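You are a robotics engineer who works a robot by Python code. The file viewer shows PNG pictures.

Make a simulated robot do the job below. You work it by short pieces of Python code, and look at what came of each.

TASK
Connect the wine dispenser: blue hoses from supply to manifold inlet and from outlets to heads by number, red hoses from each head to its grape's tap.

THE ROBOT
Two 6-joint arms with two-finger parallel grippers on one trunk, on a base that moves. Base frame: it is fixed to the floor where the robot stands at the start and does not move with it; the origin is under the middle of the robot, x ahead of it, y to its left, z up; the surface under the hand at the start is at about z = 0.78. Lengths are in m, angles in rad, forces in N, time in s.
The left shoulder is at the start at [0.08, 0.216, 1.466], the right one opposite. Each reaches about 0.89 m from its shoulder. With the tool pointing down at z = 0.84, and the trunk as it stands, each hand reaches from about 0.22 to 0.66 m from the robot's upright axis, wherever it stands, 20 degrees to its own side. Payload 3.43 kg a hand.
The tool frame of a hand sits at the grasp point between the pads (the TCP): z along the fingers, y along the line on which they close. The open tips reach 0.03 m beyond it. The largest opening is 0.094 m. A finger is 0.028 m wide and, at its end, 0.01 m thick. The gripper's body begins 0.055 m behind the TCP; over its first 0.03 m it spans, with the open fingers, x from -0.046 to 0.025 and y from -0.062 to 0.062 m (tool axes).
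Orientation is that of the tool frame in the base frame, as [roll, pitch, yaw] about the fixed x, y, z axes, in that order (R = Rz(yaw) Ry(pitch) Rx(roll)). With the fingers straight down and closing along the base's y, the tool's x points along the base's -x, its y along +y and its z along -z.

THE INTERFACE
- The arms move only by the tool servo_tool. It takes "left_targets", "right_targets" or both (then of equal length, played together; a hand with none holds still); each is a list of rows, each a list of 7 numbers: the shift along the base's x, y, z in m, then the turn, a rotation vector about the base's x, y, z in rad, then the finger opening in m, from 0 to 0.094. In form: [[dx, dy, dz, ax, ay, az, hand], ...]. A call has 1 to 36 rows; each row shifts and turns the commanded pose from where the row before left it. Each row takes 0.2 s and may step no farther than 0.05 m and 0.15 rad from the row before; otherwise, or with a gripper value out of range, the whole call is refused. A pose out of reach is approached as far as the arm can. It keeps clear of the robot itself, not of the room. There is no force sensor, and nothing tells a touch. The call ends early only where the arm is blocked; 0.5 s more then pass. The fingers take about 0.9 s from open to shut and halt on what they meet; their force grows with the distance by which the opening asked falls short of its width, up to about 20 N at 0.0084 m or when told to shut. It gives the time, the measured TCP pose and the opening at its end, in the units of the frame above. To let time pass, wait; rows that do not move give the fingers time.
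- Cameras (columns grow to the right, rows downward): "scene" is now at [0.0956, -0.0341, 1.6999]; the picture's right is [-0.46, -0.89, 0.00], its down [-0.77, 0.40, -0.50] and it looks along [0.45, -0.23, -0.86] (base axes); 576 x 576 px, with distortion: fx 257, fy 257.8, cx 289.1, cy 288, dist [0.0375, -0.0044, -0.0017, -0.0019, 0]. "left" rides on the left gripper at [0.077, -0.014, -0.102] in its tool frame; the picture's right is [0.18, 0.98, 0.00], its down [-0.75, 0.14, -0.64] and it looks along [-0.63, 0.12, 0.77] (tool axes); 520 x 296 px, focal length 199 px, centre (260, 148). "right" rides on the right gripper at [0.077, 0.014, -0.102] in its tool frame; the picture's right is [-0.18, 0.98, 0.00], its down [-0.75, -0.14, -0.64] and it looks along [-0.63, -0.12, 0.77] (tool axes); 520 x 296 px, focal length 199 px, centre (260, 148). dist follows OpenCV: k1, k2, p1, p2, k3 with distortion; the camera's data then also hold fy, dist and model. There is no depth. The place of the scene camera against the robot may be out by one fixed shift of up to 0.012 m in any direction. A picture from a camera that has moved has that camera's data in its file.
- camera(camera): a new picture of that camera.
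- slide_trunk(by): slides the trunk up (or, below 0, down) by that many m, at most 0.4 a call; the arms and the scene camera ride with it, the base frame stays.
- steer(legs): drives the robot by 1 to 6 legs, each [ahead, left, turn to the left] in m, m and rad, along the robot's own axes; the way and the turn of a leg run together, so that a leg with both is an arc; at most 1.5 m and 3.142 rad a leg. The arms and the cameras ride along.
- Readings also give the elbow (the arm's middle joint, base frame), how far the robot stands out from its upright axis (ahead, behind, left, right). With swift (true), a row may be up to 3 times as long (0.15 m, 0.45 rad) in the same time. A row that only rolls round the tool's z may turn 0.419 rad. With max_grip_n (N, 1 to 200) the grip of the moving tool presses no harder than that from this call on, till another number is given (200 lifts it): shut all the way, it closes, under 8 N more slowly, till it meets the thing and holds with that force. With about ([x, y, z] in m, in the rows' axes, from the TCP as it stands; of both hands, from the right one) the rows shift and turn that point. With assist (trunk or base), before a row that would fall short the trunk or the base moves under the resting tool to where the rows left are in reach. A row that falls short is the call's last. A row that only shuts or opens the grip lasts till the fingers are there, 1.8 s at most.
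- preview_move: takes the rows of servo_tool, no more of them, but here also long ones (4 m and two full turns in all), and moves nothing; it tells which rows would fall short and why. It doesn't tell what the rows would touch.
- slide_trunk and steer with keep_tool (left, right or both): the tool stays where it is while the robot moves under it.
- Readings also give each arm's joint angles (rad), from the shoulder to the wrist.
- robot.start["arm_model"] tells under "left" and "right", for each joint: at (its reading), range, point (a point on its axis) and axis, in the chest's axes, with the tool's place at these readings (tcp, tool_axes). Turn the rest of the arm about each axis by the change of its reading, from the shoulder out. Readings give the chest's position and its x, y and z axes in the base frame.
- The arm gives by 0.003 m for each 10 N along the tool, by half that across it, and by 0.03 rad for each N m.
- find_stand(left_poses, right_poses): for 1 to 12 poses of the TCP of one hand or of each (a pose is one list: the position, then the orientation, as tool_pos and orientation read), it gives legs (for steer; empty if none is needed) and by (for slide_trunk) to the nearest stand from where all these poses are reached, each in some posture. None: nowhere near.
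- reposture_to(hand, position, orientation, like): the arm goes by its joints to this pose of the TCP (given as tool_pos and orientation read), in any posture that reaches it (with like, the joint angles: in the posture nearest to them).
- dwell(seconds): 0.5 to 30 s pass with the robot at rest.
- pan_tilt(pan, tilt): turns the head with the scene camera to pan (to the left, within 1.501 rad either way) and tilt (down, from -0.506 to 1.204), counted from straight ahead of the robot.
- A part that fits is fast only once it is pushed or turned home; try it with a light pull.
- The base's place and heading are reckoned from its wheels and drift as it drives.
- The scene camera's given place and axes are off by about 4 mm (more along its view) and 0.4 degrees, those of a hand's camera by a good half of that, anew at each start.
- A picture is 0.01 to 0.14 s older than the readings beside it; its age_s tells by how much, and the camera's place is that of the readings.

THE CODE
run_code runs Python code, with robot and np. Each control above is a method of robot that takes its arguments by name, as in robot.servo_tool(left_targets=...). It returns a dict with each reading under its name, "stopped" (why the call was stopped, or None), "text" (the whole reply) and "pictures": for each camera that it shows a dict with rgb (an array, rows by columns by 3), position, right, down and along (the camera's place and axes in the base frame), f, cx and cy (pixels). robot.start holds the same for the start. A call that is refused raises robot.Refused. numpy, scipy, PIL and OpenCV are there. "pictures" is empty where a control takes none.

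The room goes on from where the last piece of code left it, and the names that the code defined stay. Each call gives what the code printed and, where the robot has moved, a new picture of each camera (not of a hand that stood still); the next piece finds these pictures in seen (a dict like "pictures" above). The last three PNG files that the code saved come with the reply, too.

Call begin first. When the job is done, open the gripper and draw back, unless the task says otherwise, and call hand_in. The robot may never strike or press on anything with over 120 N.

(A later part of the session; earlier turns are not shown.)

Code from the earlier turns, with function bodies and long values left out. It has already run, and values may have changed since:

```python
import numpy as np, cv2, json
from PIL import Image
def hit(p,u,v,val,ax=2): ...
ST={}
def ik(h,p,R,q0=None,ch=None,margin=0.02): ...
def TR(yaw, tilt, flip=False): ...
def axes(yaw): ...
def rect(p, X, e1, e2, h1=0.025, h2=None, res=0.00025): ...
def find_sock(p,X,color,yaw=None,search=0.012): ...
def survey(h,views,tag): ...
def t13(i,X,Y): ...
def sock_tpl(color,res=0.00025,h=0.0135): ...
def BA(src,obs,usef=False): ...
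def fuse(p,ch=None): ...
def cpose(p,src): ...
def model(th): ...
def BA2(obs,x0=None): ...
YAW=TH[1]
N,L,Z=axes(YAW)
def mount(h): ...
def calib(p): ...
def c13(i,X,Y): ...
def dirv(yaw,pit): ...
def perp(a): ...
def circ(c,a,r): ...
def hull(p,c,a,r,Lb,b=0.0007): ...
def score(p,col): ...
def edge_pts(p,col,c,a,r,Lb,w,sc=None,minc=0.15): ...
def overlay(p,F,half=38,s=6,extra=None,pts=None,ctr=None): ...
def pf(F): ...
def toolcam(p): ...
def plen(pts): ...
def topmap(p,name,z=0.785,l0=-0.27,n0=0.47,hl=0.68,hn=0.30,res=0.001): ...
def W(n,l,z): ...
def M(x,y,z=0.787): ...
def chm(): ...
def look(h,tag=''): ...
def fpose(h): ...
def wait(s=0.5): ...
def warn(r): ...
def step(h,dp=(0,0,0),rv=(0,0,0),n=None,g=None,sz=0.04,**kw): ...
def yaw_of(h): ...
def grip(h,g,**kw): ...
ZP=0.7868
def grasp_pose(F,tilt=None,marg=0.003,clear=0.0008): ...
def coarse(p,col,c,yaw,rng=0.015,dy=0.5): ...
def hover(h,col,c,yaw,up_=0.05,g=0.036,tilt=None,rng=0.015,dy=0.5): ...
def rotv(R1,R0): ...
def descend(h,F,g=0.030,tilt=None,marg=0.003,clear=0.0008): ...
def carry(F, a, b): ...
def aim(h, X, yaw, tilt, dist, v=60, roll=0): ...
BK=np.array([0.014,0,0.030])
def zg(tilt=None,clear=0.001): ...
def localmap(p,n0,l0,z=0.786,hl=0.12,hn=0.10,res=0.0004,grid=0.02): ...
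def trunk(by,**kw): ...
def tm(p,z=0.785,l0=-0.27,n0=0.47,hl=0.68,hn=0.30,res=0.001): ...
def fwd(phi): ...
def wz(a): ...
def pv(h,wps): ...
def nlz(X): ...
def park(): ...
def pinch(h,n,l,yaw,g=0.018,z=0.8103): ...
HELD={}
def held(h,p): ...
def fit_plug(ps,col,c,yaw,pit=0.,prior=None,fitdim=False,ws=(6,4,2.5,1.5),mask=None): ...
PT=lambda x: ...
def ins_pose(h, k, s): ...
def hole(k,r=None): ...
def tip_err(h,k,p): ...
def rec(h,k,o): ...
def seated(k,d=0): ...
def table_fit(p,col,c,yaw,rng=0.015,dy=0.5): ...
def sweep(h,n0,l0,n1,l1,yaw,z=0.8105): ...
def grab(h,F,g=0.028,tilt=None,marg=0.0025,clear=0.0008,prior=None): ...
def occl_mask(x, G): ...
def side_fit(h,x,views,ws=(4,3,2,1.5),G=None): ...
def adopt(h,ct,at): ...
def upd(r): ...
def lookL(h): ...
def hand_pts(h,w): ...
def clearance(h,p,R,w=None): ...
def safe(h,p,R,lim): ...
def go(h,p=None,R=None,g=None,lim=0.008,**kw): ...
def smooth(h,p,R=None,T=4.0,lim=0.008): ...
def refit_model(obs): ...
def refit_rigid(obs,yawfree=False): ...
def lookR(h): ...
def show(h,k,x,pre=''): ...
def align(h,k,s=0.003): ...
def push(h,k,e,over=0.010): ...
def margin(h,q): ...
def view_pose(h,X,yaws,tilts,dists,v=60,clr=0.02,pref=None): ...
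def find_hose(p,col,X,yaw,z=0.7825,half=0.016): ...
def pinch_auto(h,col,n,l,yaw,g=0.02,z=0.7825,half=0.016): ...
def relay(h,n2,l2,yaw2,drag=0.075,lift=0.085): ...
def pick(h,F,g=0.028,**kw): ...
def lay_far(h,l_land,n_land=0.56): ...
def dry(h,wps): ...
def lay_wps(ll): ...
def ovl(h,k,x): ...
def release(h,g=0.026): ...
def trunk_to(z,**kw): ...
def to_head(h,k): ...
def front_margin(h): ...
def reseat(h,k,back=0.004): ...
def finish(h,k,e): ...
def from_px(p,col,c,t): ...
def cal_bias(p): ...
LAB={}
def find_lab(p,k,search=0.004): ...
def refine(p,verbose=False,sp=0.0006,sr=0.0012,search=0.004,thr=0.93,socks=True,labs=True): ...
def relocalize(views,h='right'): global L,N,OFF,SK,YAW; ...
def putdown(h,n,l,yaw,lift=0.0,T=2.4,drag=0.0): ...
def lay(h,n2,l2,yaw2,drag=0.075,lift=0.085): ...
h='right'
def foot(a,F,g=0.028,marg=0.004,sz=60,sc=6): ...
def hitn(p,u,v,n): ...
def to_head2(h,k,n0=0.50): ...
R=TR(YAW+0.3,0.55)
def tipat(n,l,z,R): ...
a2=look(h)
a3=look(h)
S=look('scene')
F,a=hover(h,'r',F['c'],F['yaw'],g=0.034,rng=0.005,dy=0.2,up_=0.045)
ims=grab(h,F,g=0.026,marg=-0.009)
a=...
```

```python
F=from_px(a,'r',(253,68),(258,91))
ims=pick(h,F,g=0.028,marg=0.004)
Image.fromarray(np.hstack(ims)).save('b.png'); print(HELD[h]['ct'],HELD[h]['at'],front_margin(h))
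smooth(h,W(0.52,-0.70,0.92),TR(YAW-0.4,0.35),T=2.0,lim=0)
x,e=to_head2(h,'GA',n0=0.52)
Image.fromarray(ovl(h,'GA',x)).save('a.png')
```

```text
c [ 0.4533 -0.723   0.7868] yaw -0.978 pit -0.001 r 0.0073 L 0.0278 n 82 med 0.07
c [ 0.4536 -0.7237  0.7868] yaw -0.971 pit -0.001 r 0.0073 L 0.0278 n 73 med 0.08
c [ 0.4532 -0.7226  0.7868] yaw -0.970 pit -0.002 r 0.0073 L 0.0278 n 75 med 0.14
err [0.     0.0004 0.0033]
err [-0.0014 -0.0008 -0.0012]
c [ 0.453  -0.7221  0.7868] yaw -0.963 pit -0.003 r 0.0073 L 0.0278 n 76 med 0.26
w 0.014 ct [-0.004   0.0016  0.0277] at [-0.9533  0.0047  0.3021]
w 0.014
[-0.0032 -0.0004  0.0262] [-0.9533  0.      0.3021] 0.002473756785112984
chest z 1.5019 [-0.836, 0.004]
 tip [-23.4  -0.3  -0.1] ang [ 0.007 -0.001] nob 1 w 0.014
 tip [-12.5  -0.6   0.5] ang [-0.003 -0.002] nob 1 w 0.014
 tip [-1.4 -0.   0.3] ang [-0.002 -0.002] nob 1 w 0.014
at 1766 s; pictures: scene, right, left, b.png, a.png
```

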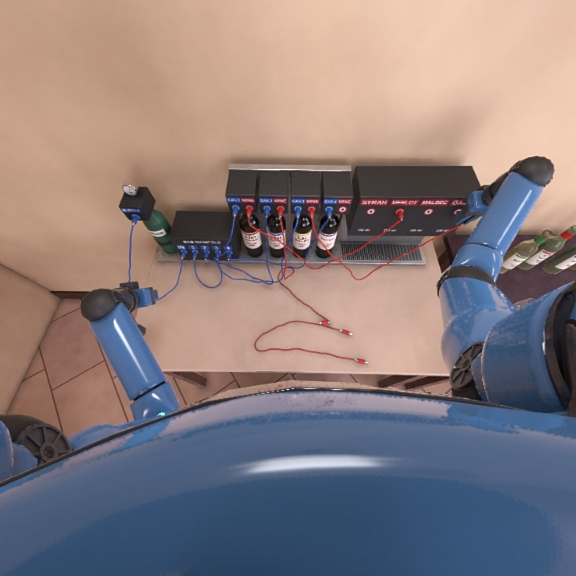

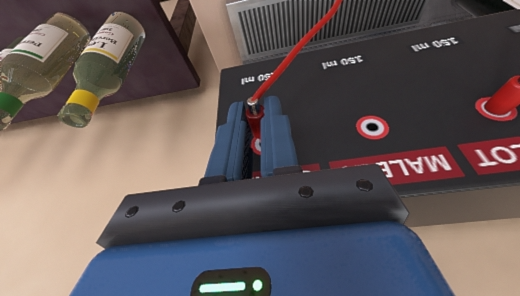

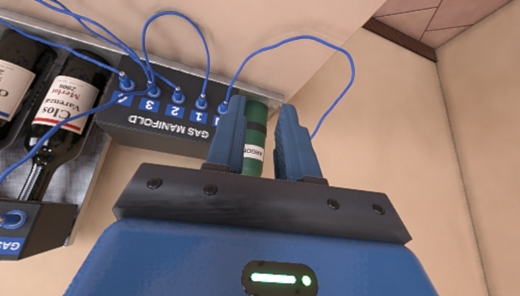

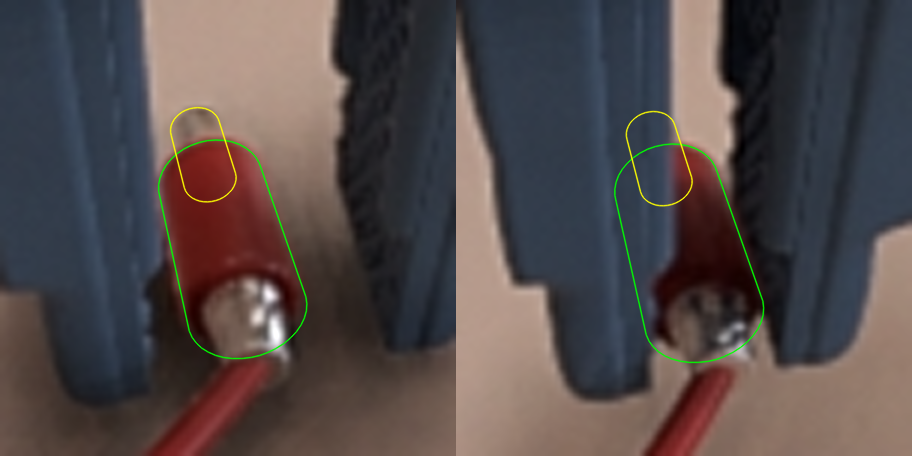

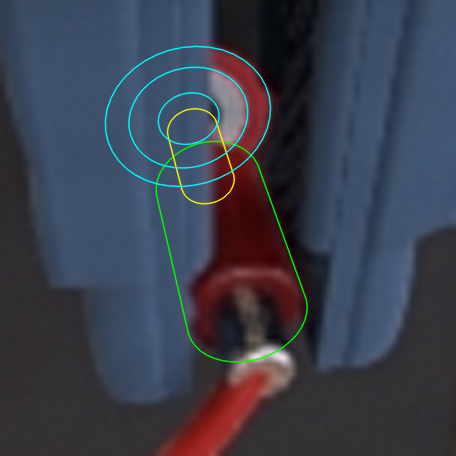

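```python
ok,ims=finish(h,'GA',e); Image.fromarray(np.hstack(ims)).save('a.png'); print(ok)
```

```text
cmd 3.0 lean -0.2 tip [1.9 0.2 0.3] ang [-0.002 -0.003] nob 1 w 0.014
cmd 7.5 lean -0.8 tip [ 5.1 -0.2  0.9] ang [-0.003 -0.002] nob 1 w 0.014
cmd 16.0 lean -3.2 tip [10.4 -0.   0.7] ang [-0.004 -0.009] nob 2 w 0.014
cmd 25.0 lean -5.6 tip [15.  -0.1  0.6] ang [-0.004 -0.012] nob 2 w 0.014
cmd 11.0 lean 0.5 tip [15.2  0.1  0.5] ang [-0.004  0.007] nob 2 w 0.014
cmd 21.0 lean -4.7 tip [14.8 -0.2  0.9] ang [-0.005 -0.007] nob 2 w 0.014
cmd 15.5 lean -1.8 tip [14.7 -0.3  1. ] ang [-0.005  0.001] nob 2 w 0.014
OK front margin 2.5
True
at 1781 s; pictures: scene, right, a.png
```

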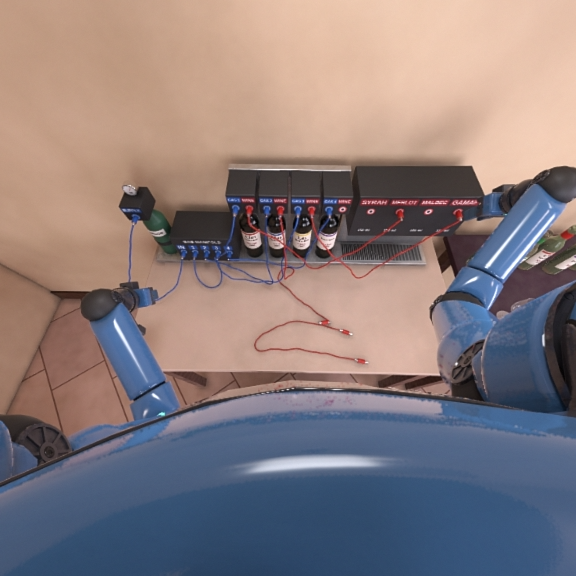

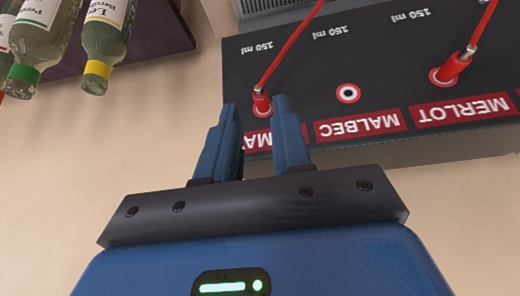

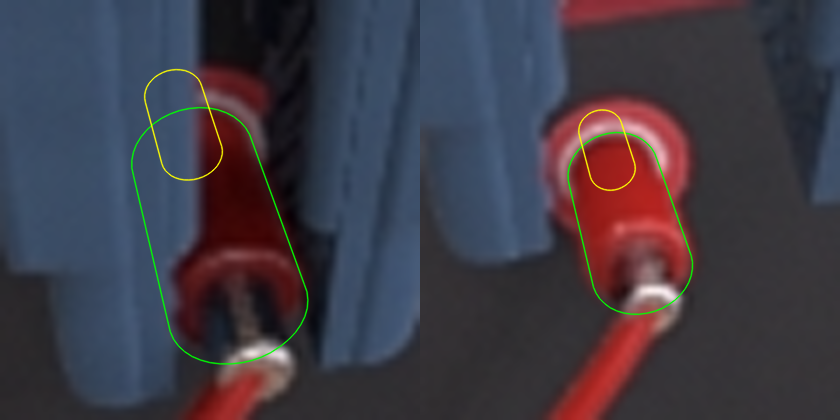

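```python
smooth(h,W(0.52,-0.72,1.12),TR(YAW,0.6),T=2.0)
smooth(h,W(0.47,-0.50,0.93),TR(YAW-1.0,0.15),T=2.4)
trunk_to(1.46,keep_tool='both')
yw=YAW-2.25
dry(h,[(W(0.487,-0.365,0.865),TR(yw,0)),(W(0.487,-0.365,0.81),TR(yw,0)),(W(0.487,-0.365,0.90),TR(yw,0)),(W(0.51,-0.595,0.90),TR(YAW-1.4,0)),(W(0.50,-0.52,0.81),TR(YAW-1.4,0))])
X,y=pinch_auto(h,'r',0.487,-0.365,yw)
relay(h,0.50,-0.52,YAW-1.4,drag=0.075,lift=0.095)
a=look(h); S=look('scene'); Image.fromarray(tm(S)).save('b.png'); Image.fromarray(a['rgb']).resize((1040,592)).save('a.png')
```

```text
chest z 1.4643 [-0.794, 0.046]
hose [ 0.4923 -0.3693  0.7825] yaw -2.5 score 0.66 dev 0.0
w 0.0042
at 1813 s; pictures: scene, right, b.png, a.png
```

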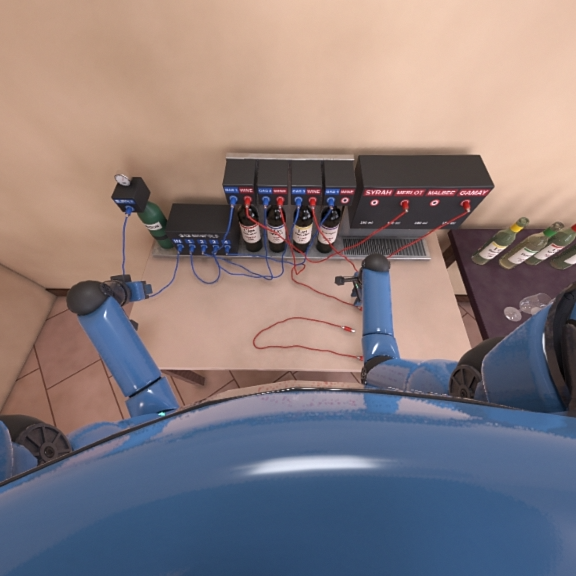

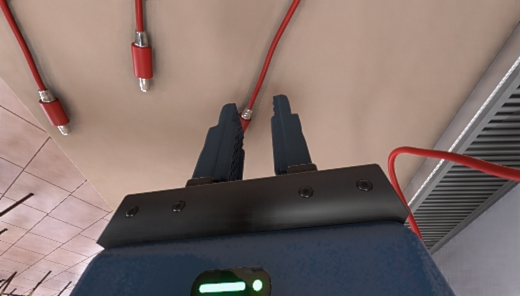

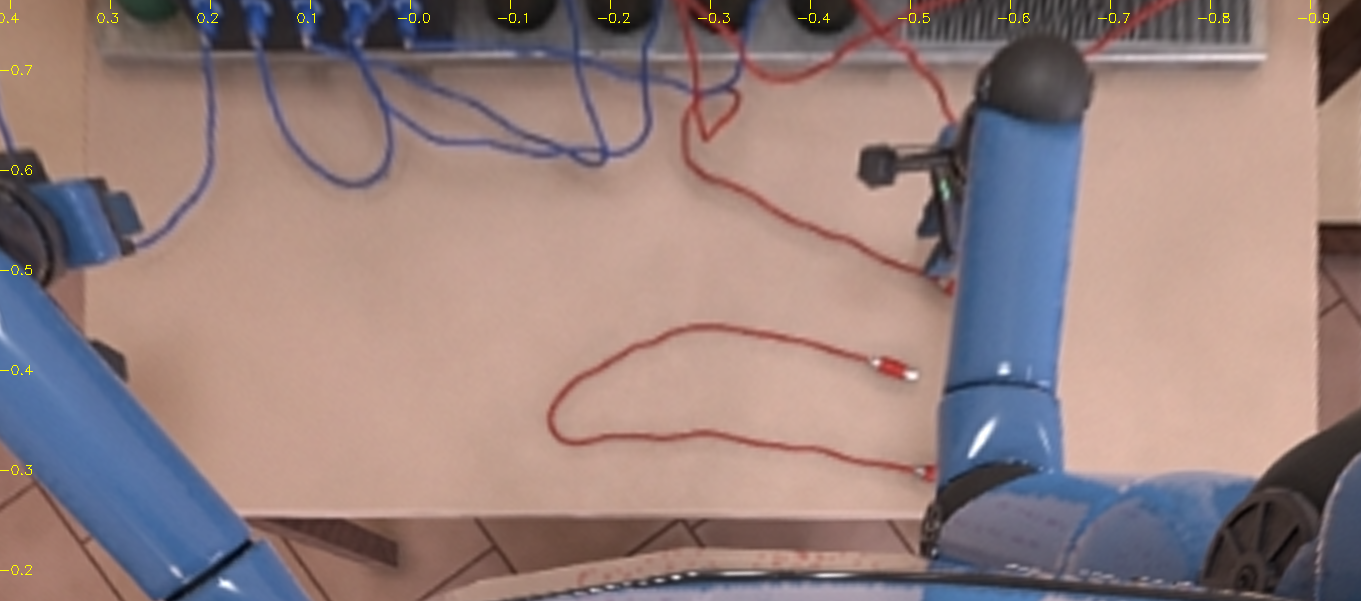

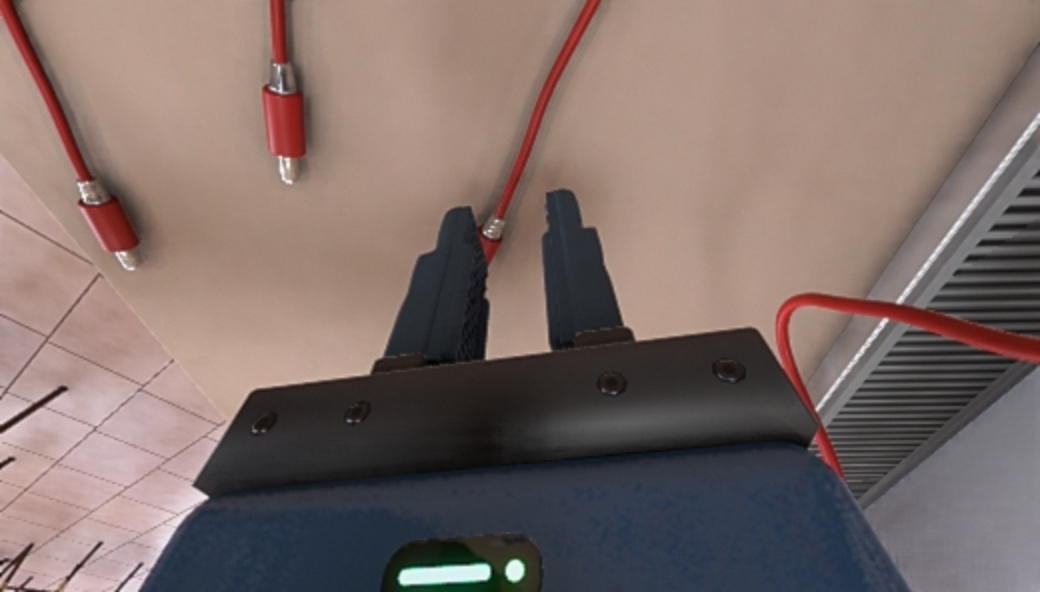

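```python
F,a=hover(h,'r',W(0.478,-0.55,ZP),YAW-2.0,g=0.034); Image.fromarray(foot(a,F)).save('c.png')
assert F['med']<0.33 and F['n']>55
ims=pick(h,F,g=0.028,marg=0.0045)
Image.fromarray(np.hstack(ims)).save('b.png'); print(HELD[h]['ct'],HELD[h]['at'],front_margin(h))
smooth(h,W(0.47,-0.53,0.93),TR(YAW-0.9,0.35),T=2.4,lim=0)
x,e=to_head2(h,'SY',n0=0.49)
Image.fromarray(ovl(h,'SY',x)).save('a.png')
```

```text
c [ 0.3844 -0.6258  0.7868] yaw -2.231 pit -0.000 r 0.0073 L 0.0278 n 72 med 0.06
c [ 0.3849 -0.6257  0.7868] yaw -2.237 pit -0.000 r 0.0073 L 0.0278 n 72 med 0.08
c [ 0.3842 -0.6264  0.7868] yaw -2.244 pit -0.001 r 0.0073 L 0.0278 n 75 med 0.16
err [-0.0004 -0.0003  0.0036]
err [0.0002 0.0005 0.0002]
c [ 0.3844 -0.6264  0.7868] yaw -2.245 pit 0.001 r 0.0073 L 0.0278 n 75 med 0.23
w 0.0139 ct [-0.0048  0.0002  0.0292] at [-0.9551  0.0015  0.2964]
w 0.0139
[-0.004  -0.0004  0.0277] [-0.9551  0.      0.2964] 0.0036635026387908127
chest z 1.5019 [-0.834, 0.006]
 tip [-21.9  -0.7   1.1] ang [-0.     0.002] nob 4 w 0.0139
 tip [-11.    0.6  -0.6] ang [0.001 0.001] nob 4 w 0.0139
 tip [-3.2 -0.2  0.8] ang [ 0. -0.] nob 4 w 0.0139
at 1842 s; pictures: scene, right, left, c.png, b.png, a.png
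```

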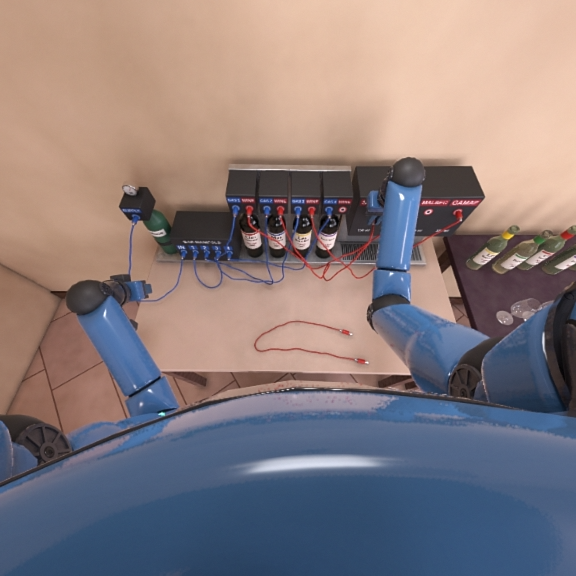

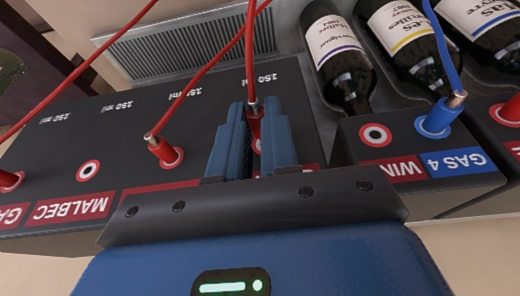

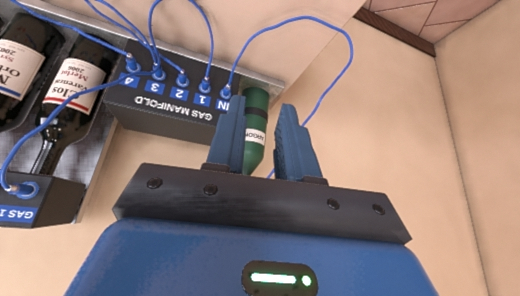

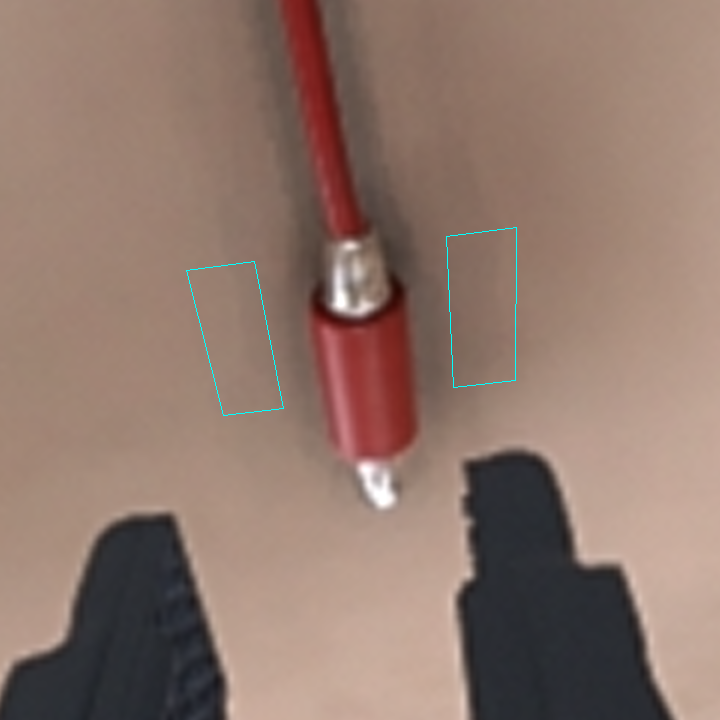

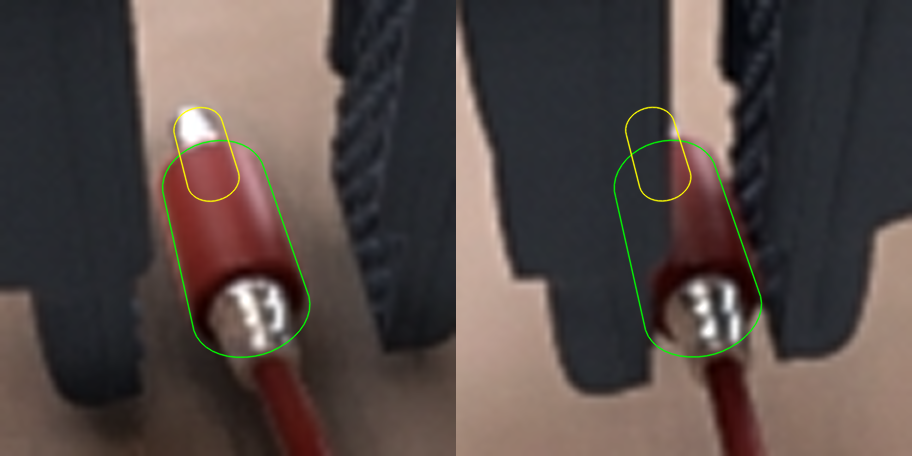

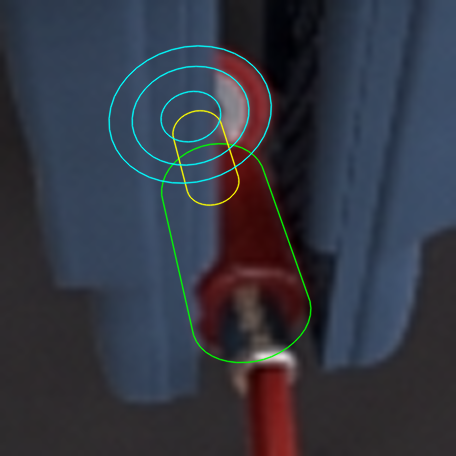

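```python
ok,ims=finish(h,'SY',e); Image.fromarray(np.hstack(ims)).save('a.png'); print(ok)
```

```text
cmd 3.0 lean -0.1 tip [ 2.5  0.7 -0.3] ang [0. 0.] nob 4 w 0.0139
cmd 7.5 lean -0.4 tip [ 4.7  0.1 -0.5] ang [-0.001 -0.004] nob 4 w 0.0139
cmd 16.0 lean -3.6 tip [10.4  0.1 -0.5] ang [-0.001 -0.011] nob 5 w 0.0139
cmd 25.0 lean -4.8 tip [15.7  0.  -0.5] ang [ 0.002 -0.018] nob 5 w 0.0139
cmd 11.7 lean 1.2 tip [15.6  0.  -0.4] ang [0.    0.007] nob 5 w 0.0139
cmd 21.7 lean -4.2 tip [15.7  0.  -0.5] ang [ 0.001 -0.012] nob 5 w 0.0139
cmd 16.2 lean -1.1 tip [15.7  0.  -0.4] ang [0.    0.001] nob 5 w 0.0139
OK front margin 3.7
True
at 1857 s; pictures: scene, right, a.png
```

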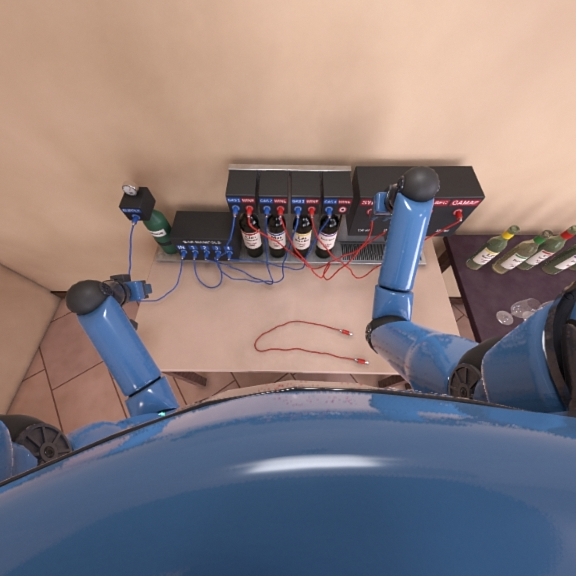

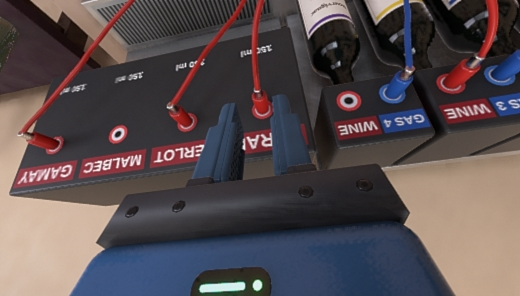

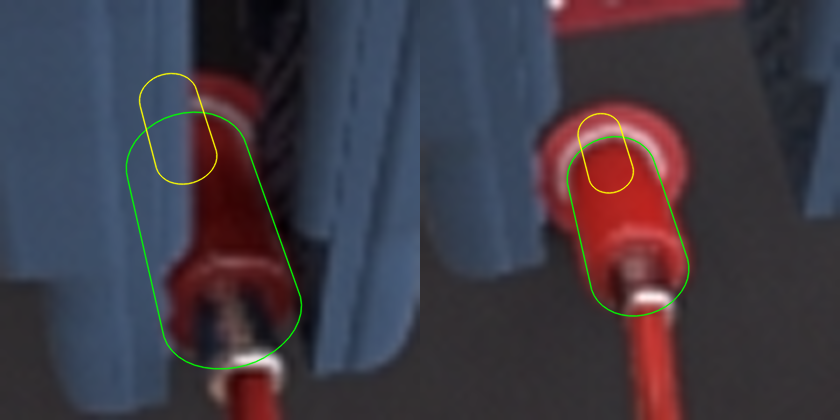

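```python
smooth(h,W(0.50,-0.56,1.12),TR(YAW,0.6),T=2.0)
c=W(0.295,-0.528,ZP); p,R=grasp_pose(dict(c=c,yaw=YAW-1.8,L=0.0278))
dry(h,[(W(0.42,-0.53,0.92),TR(YAW-1.2,0.3)),(p+Z*0.05,R),(p,R),(p+Z*0.03,R),(W(0.40,-0.47,0.93),TR(YAW-1.2,0.35))])
print(ik(h,p,R,np.array(ST[h+'_joint angles']),chm()))
```

```text
(array([ 0.0679, -0.3575,  0.    ,  1.5888, -0.2921, -1.339 ,  1.9769]), np.float64(3.0412255428892393e-13))
at 1860 s; pictures: scene, right
```

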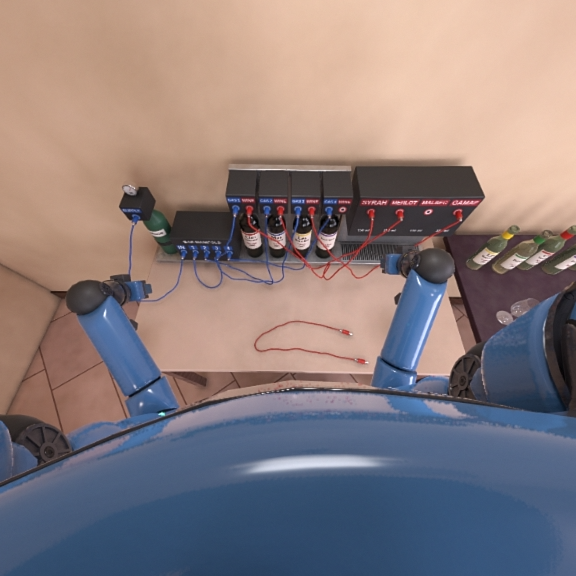

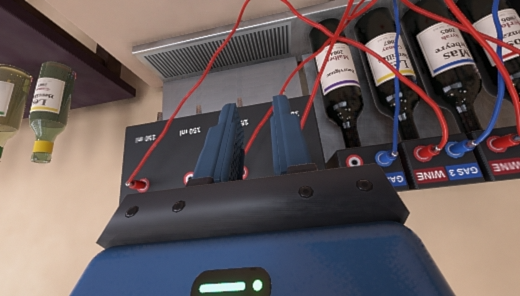

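```python
print(list(LAB))
smooth(h,W(0.42,-0.53,0.92),TR(YAW-1.2,0.3),T=2.4)
F,a=hover(h,'r',c,YAW-1.8,g=0.034); Image.fromarray(foot(a,F)).save('c.png'); print(nlz(F['c']))
```

```text
['IN', 'M1', 'M2', 'M3', 'M4', 'G1', 'W1', 'G2', 'W2', 'G3', 'W3', 'G4', 'W4', 'SY', 'ME', 'MA', 'GA']
c [ 0.2059 -0.5751  0.7868] yaw -1.934 pit -0.002 r 0.0073 L 0.0278 n 71 med 0.09
[ 0.2963 -0.5341  0.7868]
at 1866 s; pictures: scene, right, c.png
```

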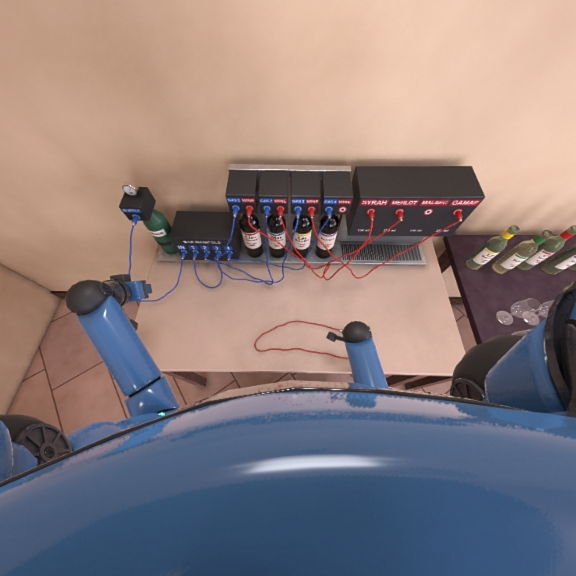

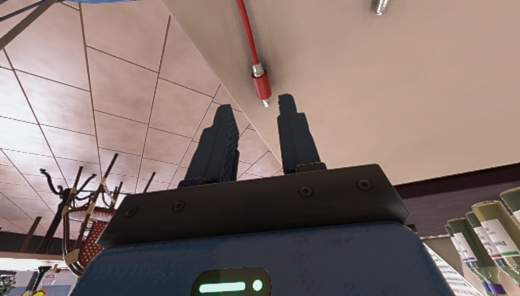

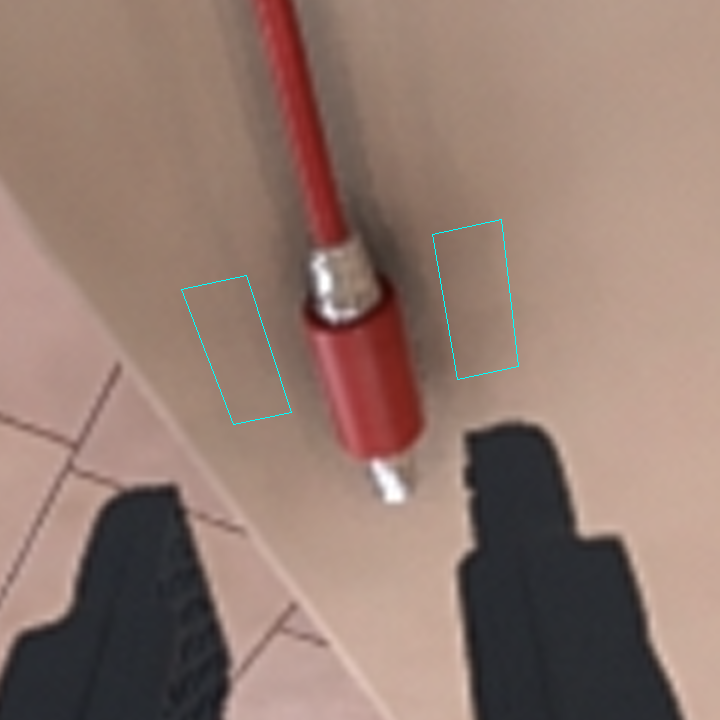

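```python
ims=pick(h,F,g=0.028,marg=0.0045)
Image.fromarray(np.hstack(ims)).save('b.png'); print(HELD[h]['ct'],HELD[h]['at'],front_margin(h))
smooth(h,W(0.36,-0.52,0.92),TR(YAW-1.6,0.3),T=2.0,lim=0)
smooth(h,W(0.45,-0.46,0.98),TR(YAW-0.8,0.4),T=2.0)
x,e=to_head2(h,'W4',n0=0.49)
Image.fromarray(ovl(h,'W4',x)).save('a.png')
```

```text
c [ 0.2061 -0.575   0.7868] yaw -1.931 pit -0.001 r 0.0073 L 0.0278 n 74 med 0.11
c [ 0.2066 -0.5741  0.7868] yaw -1.927 pit -0.002 r 0.0073 L 0.0278 n 75 med 0.12
err [-0.     -0.0011  0.0032]
err [-0.0005 -0.0017  0.0004]
c [ 0.2057 -0.5752  0.7868] yaw -1.935 pit -0.001 r 0.0073 L 0.0278 n 75 med 0.14
w 0.0136 ct [-0.0041 -0.0001  0.0292] at [-0.9566 -0.0049  0.2915]
w 0.0136
[-0.0033 -0.0004  0.0277] [-0.9566  0.      0.2915] 0.0029857228034919827
 tip [-22.8  -0.5  -0.3] ang [0.002 0.001] nob 2 w 0.0136
 tip [-11.4  -0.    2.3] ang [0.001 0.001] nob 3 w 0.0136
 tip [-2.9 -0.7 -0.1] ang [0.002 0.001] nob 3 w 0.0136
at 1894 s; pictures: scene, right, b.png, a.png
```

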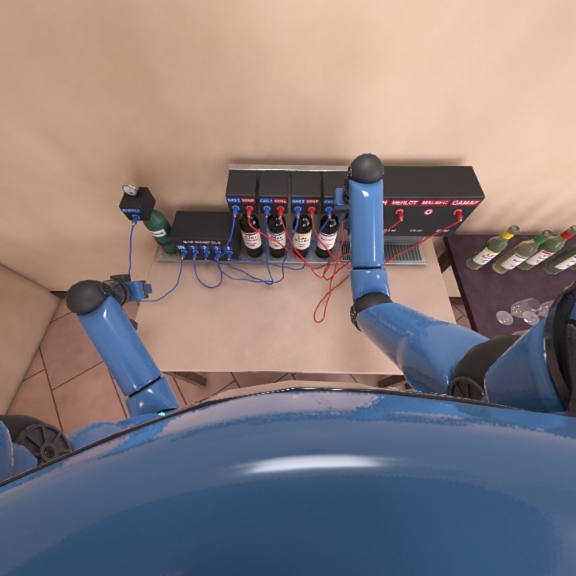

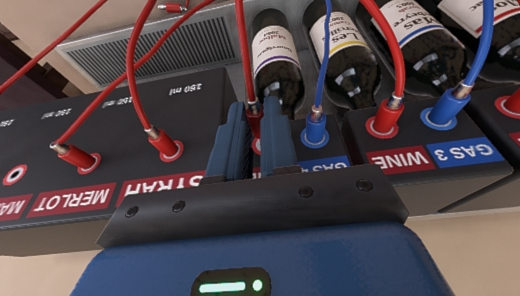

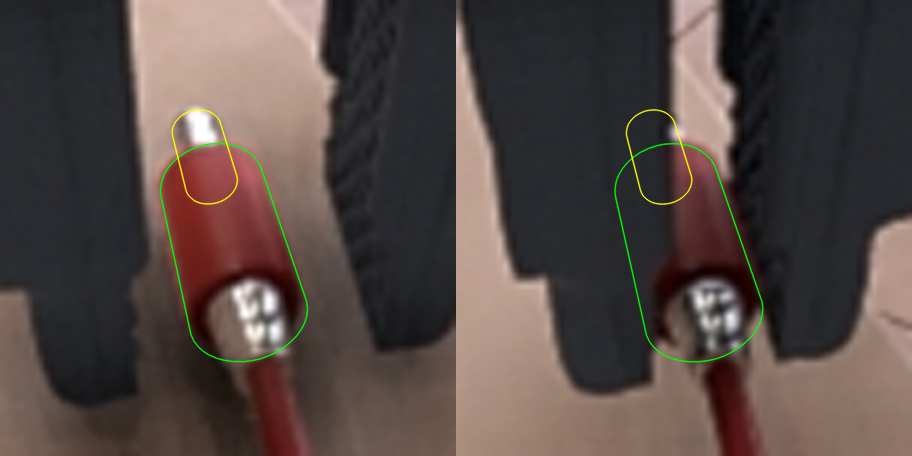

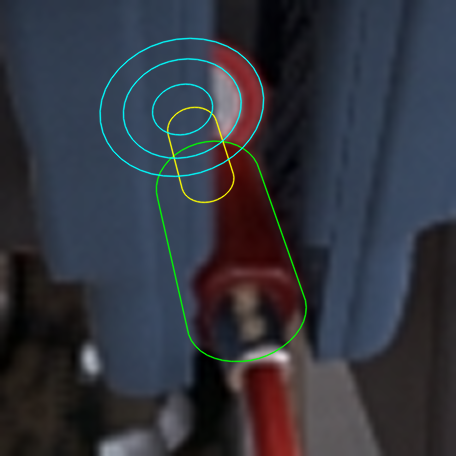

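```python
ok,ims=finish(h,'W4',e); Image.fromarray(np.hstack(ims)).save('a.png'); print(ok)
if ok:
    smooth(h,W(0.50,-0.48,1.13),TR(YAW,0.6),T=2.0)
    smooth(h,W(0.42,-0.62,0.95),TR(YAW+0.2,0.4),T=2.4); grip(h,0.06); a=look(h)
    smooth(h,W(0.45,-0.80,1.0),TR(YAW-0.3,0.45),T=2.0); wait(0.5)
    S=look('scene'); Image.fromarray(tm(S)).save('b.png'); Image.fromarray(a['rgb'][::-1,::-1]).resize((1560,888),Image.LANCZOS).save('c.png')
```

```text
cmd 3.0 lean -0.0 tip [ 2.  -0.4 -0.1] ang [0.002 0.002] nob 3 w 0.0136
cmd 7.5 lean -1.3 tip [ 5.3 -0.2 -0.3] ang [-0.003 -0.004] nob 4 w 0.0136
cmd 16.0 lean -3.3 tip [10.3 -0.3 -0.4] ang [ 0.    -0.012] nob 4 w 0.0136
cmd 25.0 lean -4.8 tip [15.  -0.3 -0.4] ang [ 0.    -0.025] nob 4 w 0.0136
cmd 11.0 lean 1.0 tip [14.9 -0.3  0.1] ang [0.    0.009] nob 4 w 0.0136
cmd 21.0 lean -3.5 tip [15.1 -0.3 -0. ] ang [-0.001 -0.009] nob 4 w 0.0136
cmd 15.5 lean -1.2 tip [15.  -0.2  0. ] ang [-0.001 -0.003] nob 4 w 0.0136
OK front margin 3.0
True
at 1919 s; pictures: scene, right, a.png, b.png, c.png
```

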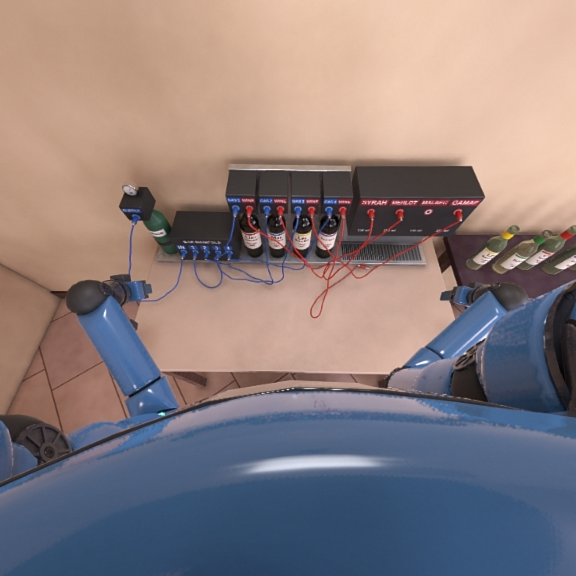

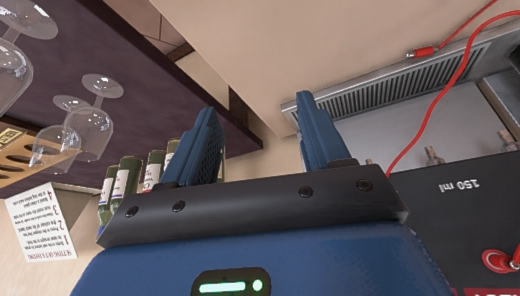

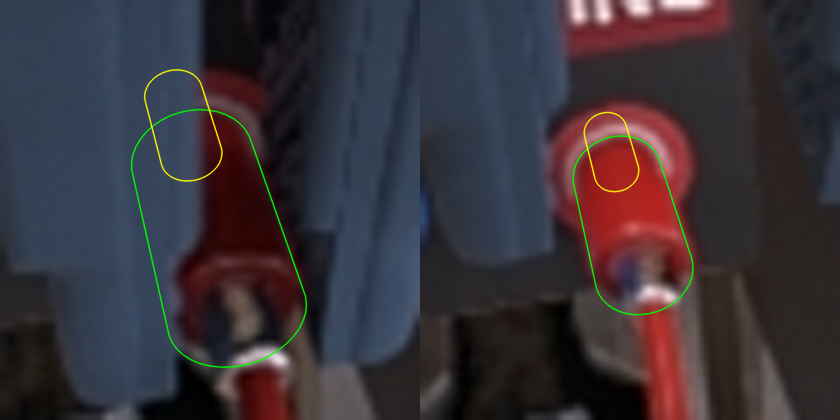

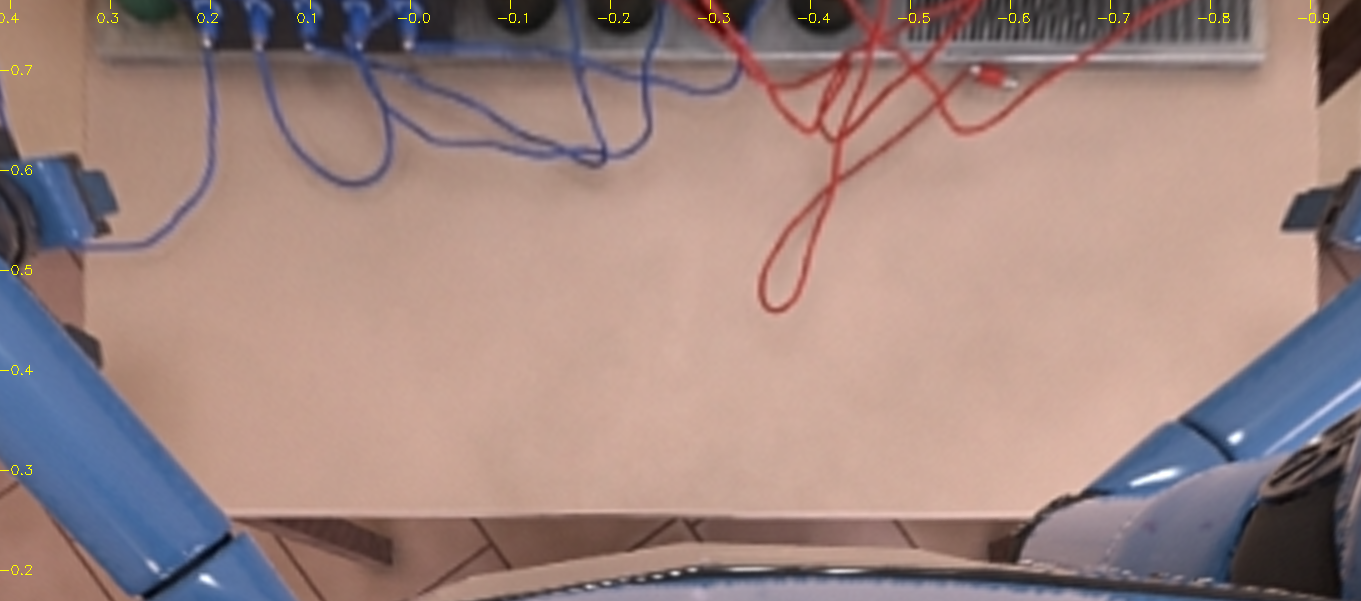

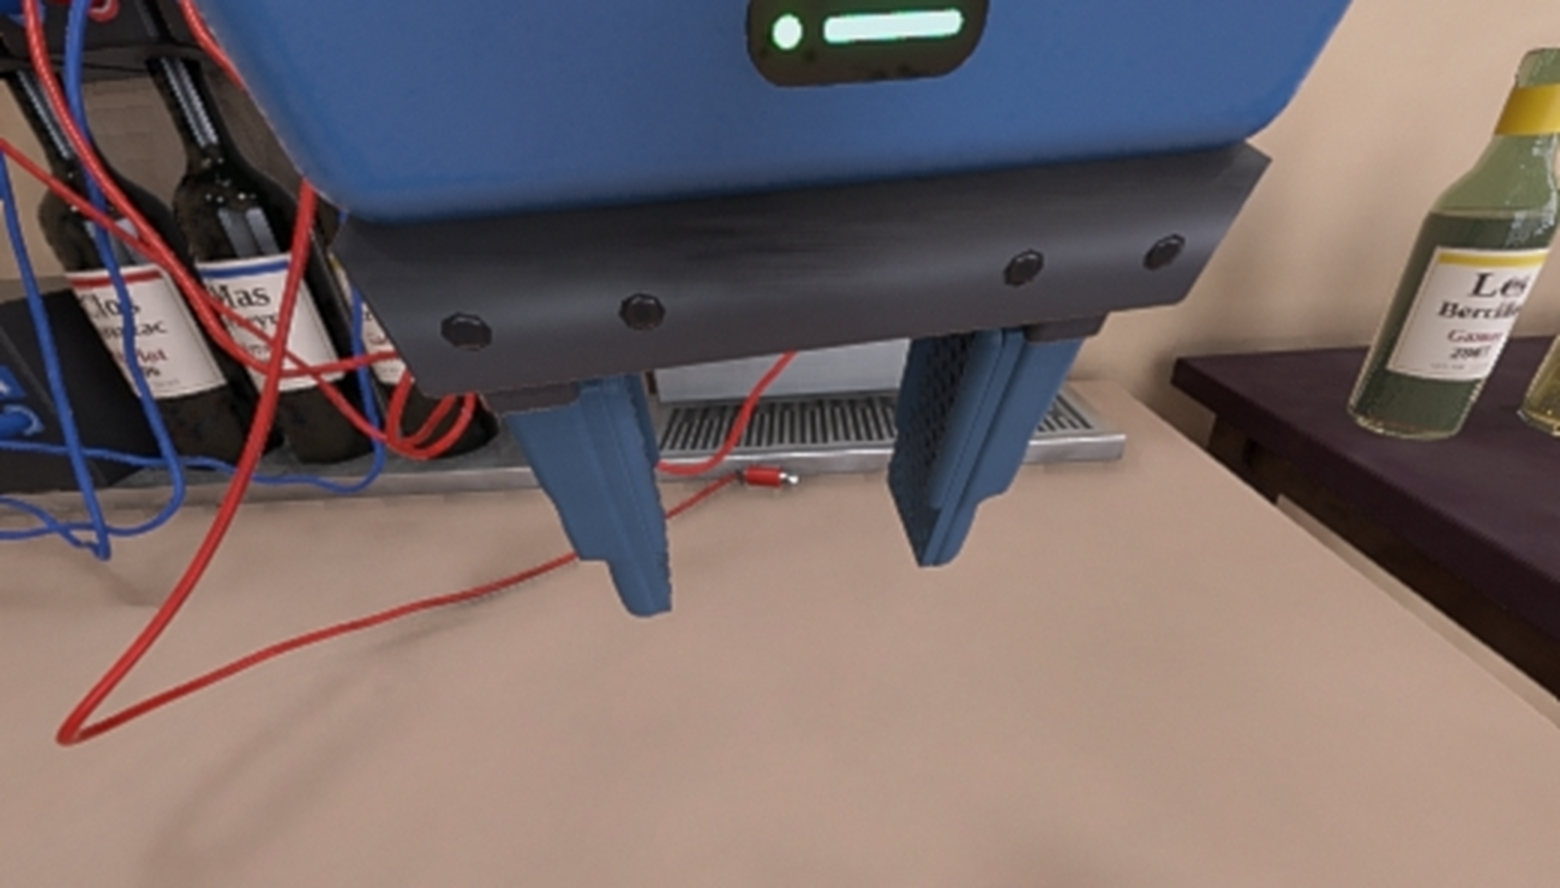

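```python
trunk_to(1.44,keep_tool='both')
R=TR(YAW+0.35,0.7)
dry(h,[(tipat(0.50,-0.58,0.85,R),R),(tipat(0.57,-0.53,0.81,R),R),(tipat(0.668,-0.495,0.80,R),R),(tipat(0.668,-0.495,0.781,R),R),(tipat(0.46,-0.58,0.781,R),R)])
for q in [(0.668,-0.495,0.781),(0.668,-0.495,0.80)]: print(clearance(h,tipat(*q,R),R,0.0))
smooth(h,tipat(0.50,-0.60,0.86,R),R,T=2.4); grip(h,0.0)
smooth(h,tipat(0.575,-0.535,0.806,R),R,T=1.6); wait(0.5); a=look(h)
print(find_hose(a,'r',W(0.645,-0.50,0),YAW-0.85,0.7825,0.03))
Image.fromarray(a['rgb'][::-1,::-1]).resize((1560,888),Image.LANCZOS).save('a.png')
```

```text
chest z 1.4409 [-0.772, 0.068]
0.0026665815388707825
0.021137472364677033
hose [ 0.6508 -0.4949  0.7825] yaw 0.17 score -0.13 dev 0.0044
(array([ 0.5622, -0.5937,  0.7825]), np.float64(0.16904303914123048), np.float64(-0.12618021667003632))
at 1929 s; pictures: scene, right, a.png
```

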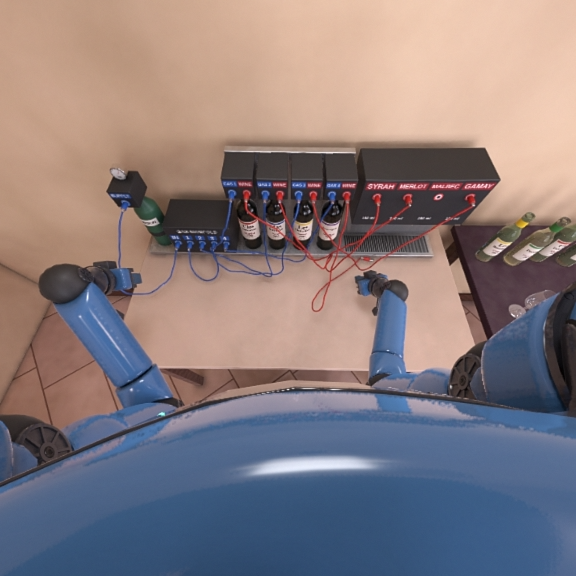

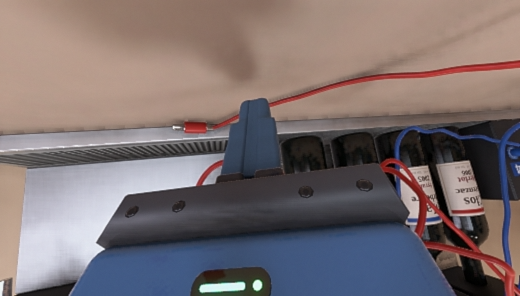

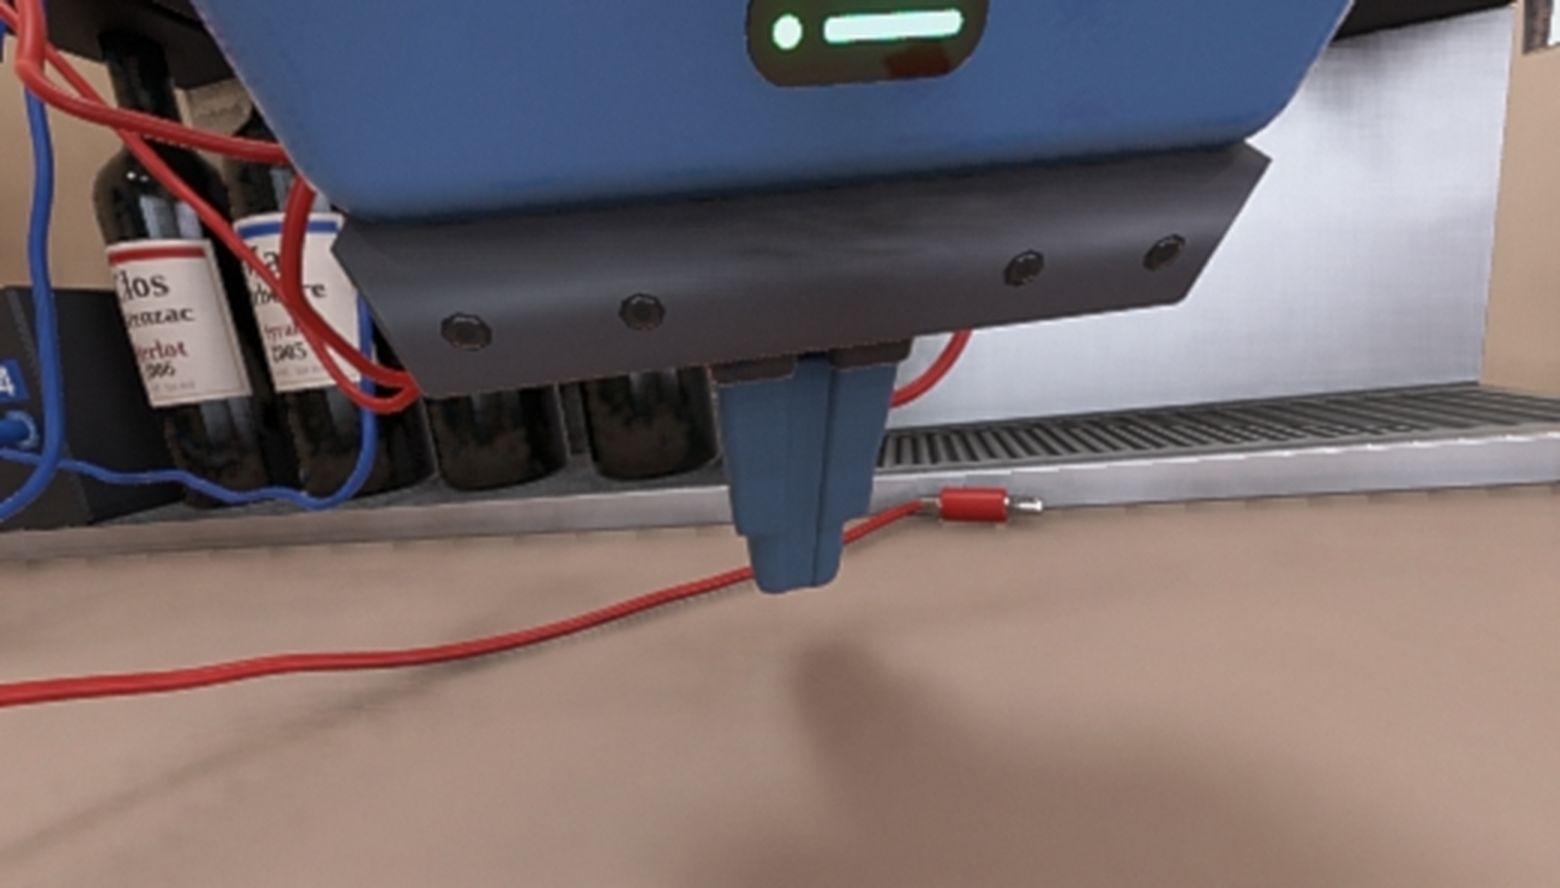

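```python
for uv in [(225,121),(275,103),(300,96),(330,85)]: print(nlz(hit(a,*uv,0.7825)))
X=hit(a,275,103,0.7825); n0,l0=X@N+0.027,X@L-0.006; print(n0,l0); assert n0<0.672
smooth(h,tipat(n0,l0,0.799,R),R,T=2.0,lim=0.004); wait(0.5); a=look(h)
step(h,tipat(n0,l0,0.7812,R)-a['ftp'],rotv(R,a['ftR']),n=4); wait(0.5); a1=look(h); print(nlz(a1['ftp']+a1['ftR']@BK))
step(h,W(-0.10,-0.03,-0.0005),sz=0.008); wait(0.5); a2=look(h); print(nlz(a2['ftp']+a2['ftR']@BK))
Image.fromarray(np.vstack([cv2.resize(q['rgb'][::-1,::-1].copy(),(1040,592)) for q in (a1,a2)])).save('a.png')
```

```text
[ 0.6925 -0.5496  0.7825]
[ 0.6395 -0.4969  0.7825]
[ 0.6233 -0.4742  0.7825]
[ 0.6006 -0.4528  0.7825]
0.666464353415719 -0.502916973443885
[ 0.6661 -0.5021  0.7816]
[ 0.567  -0.5339  0.7823]
at 1938 s; pictures: scene, right, a.png
```

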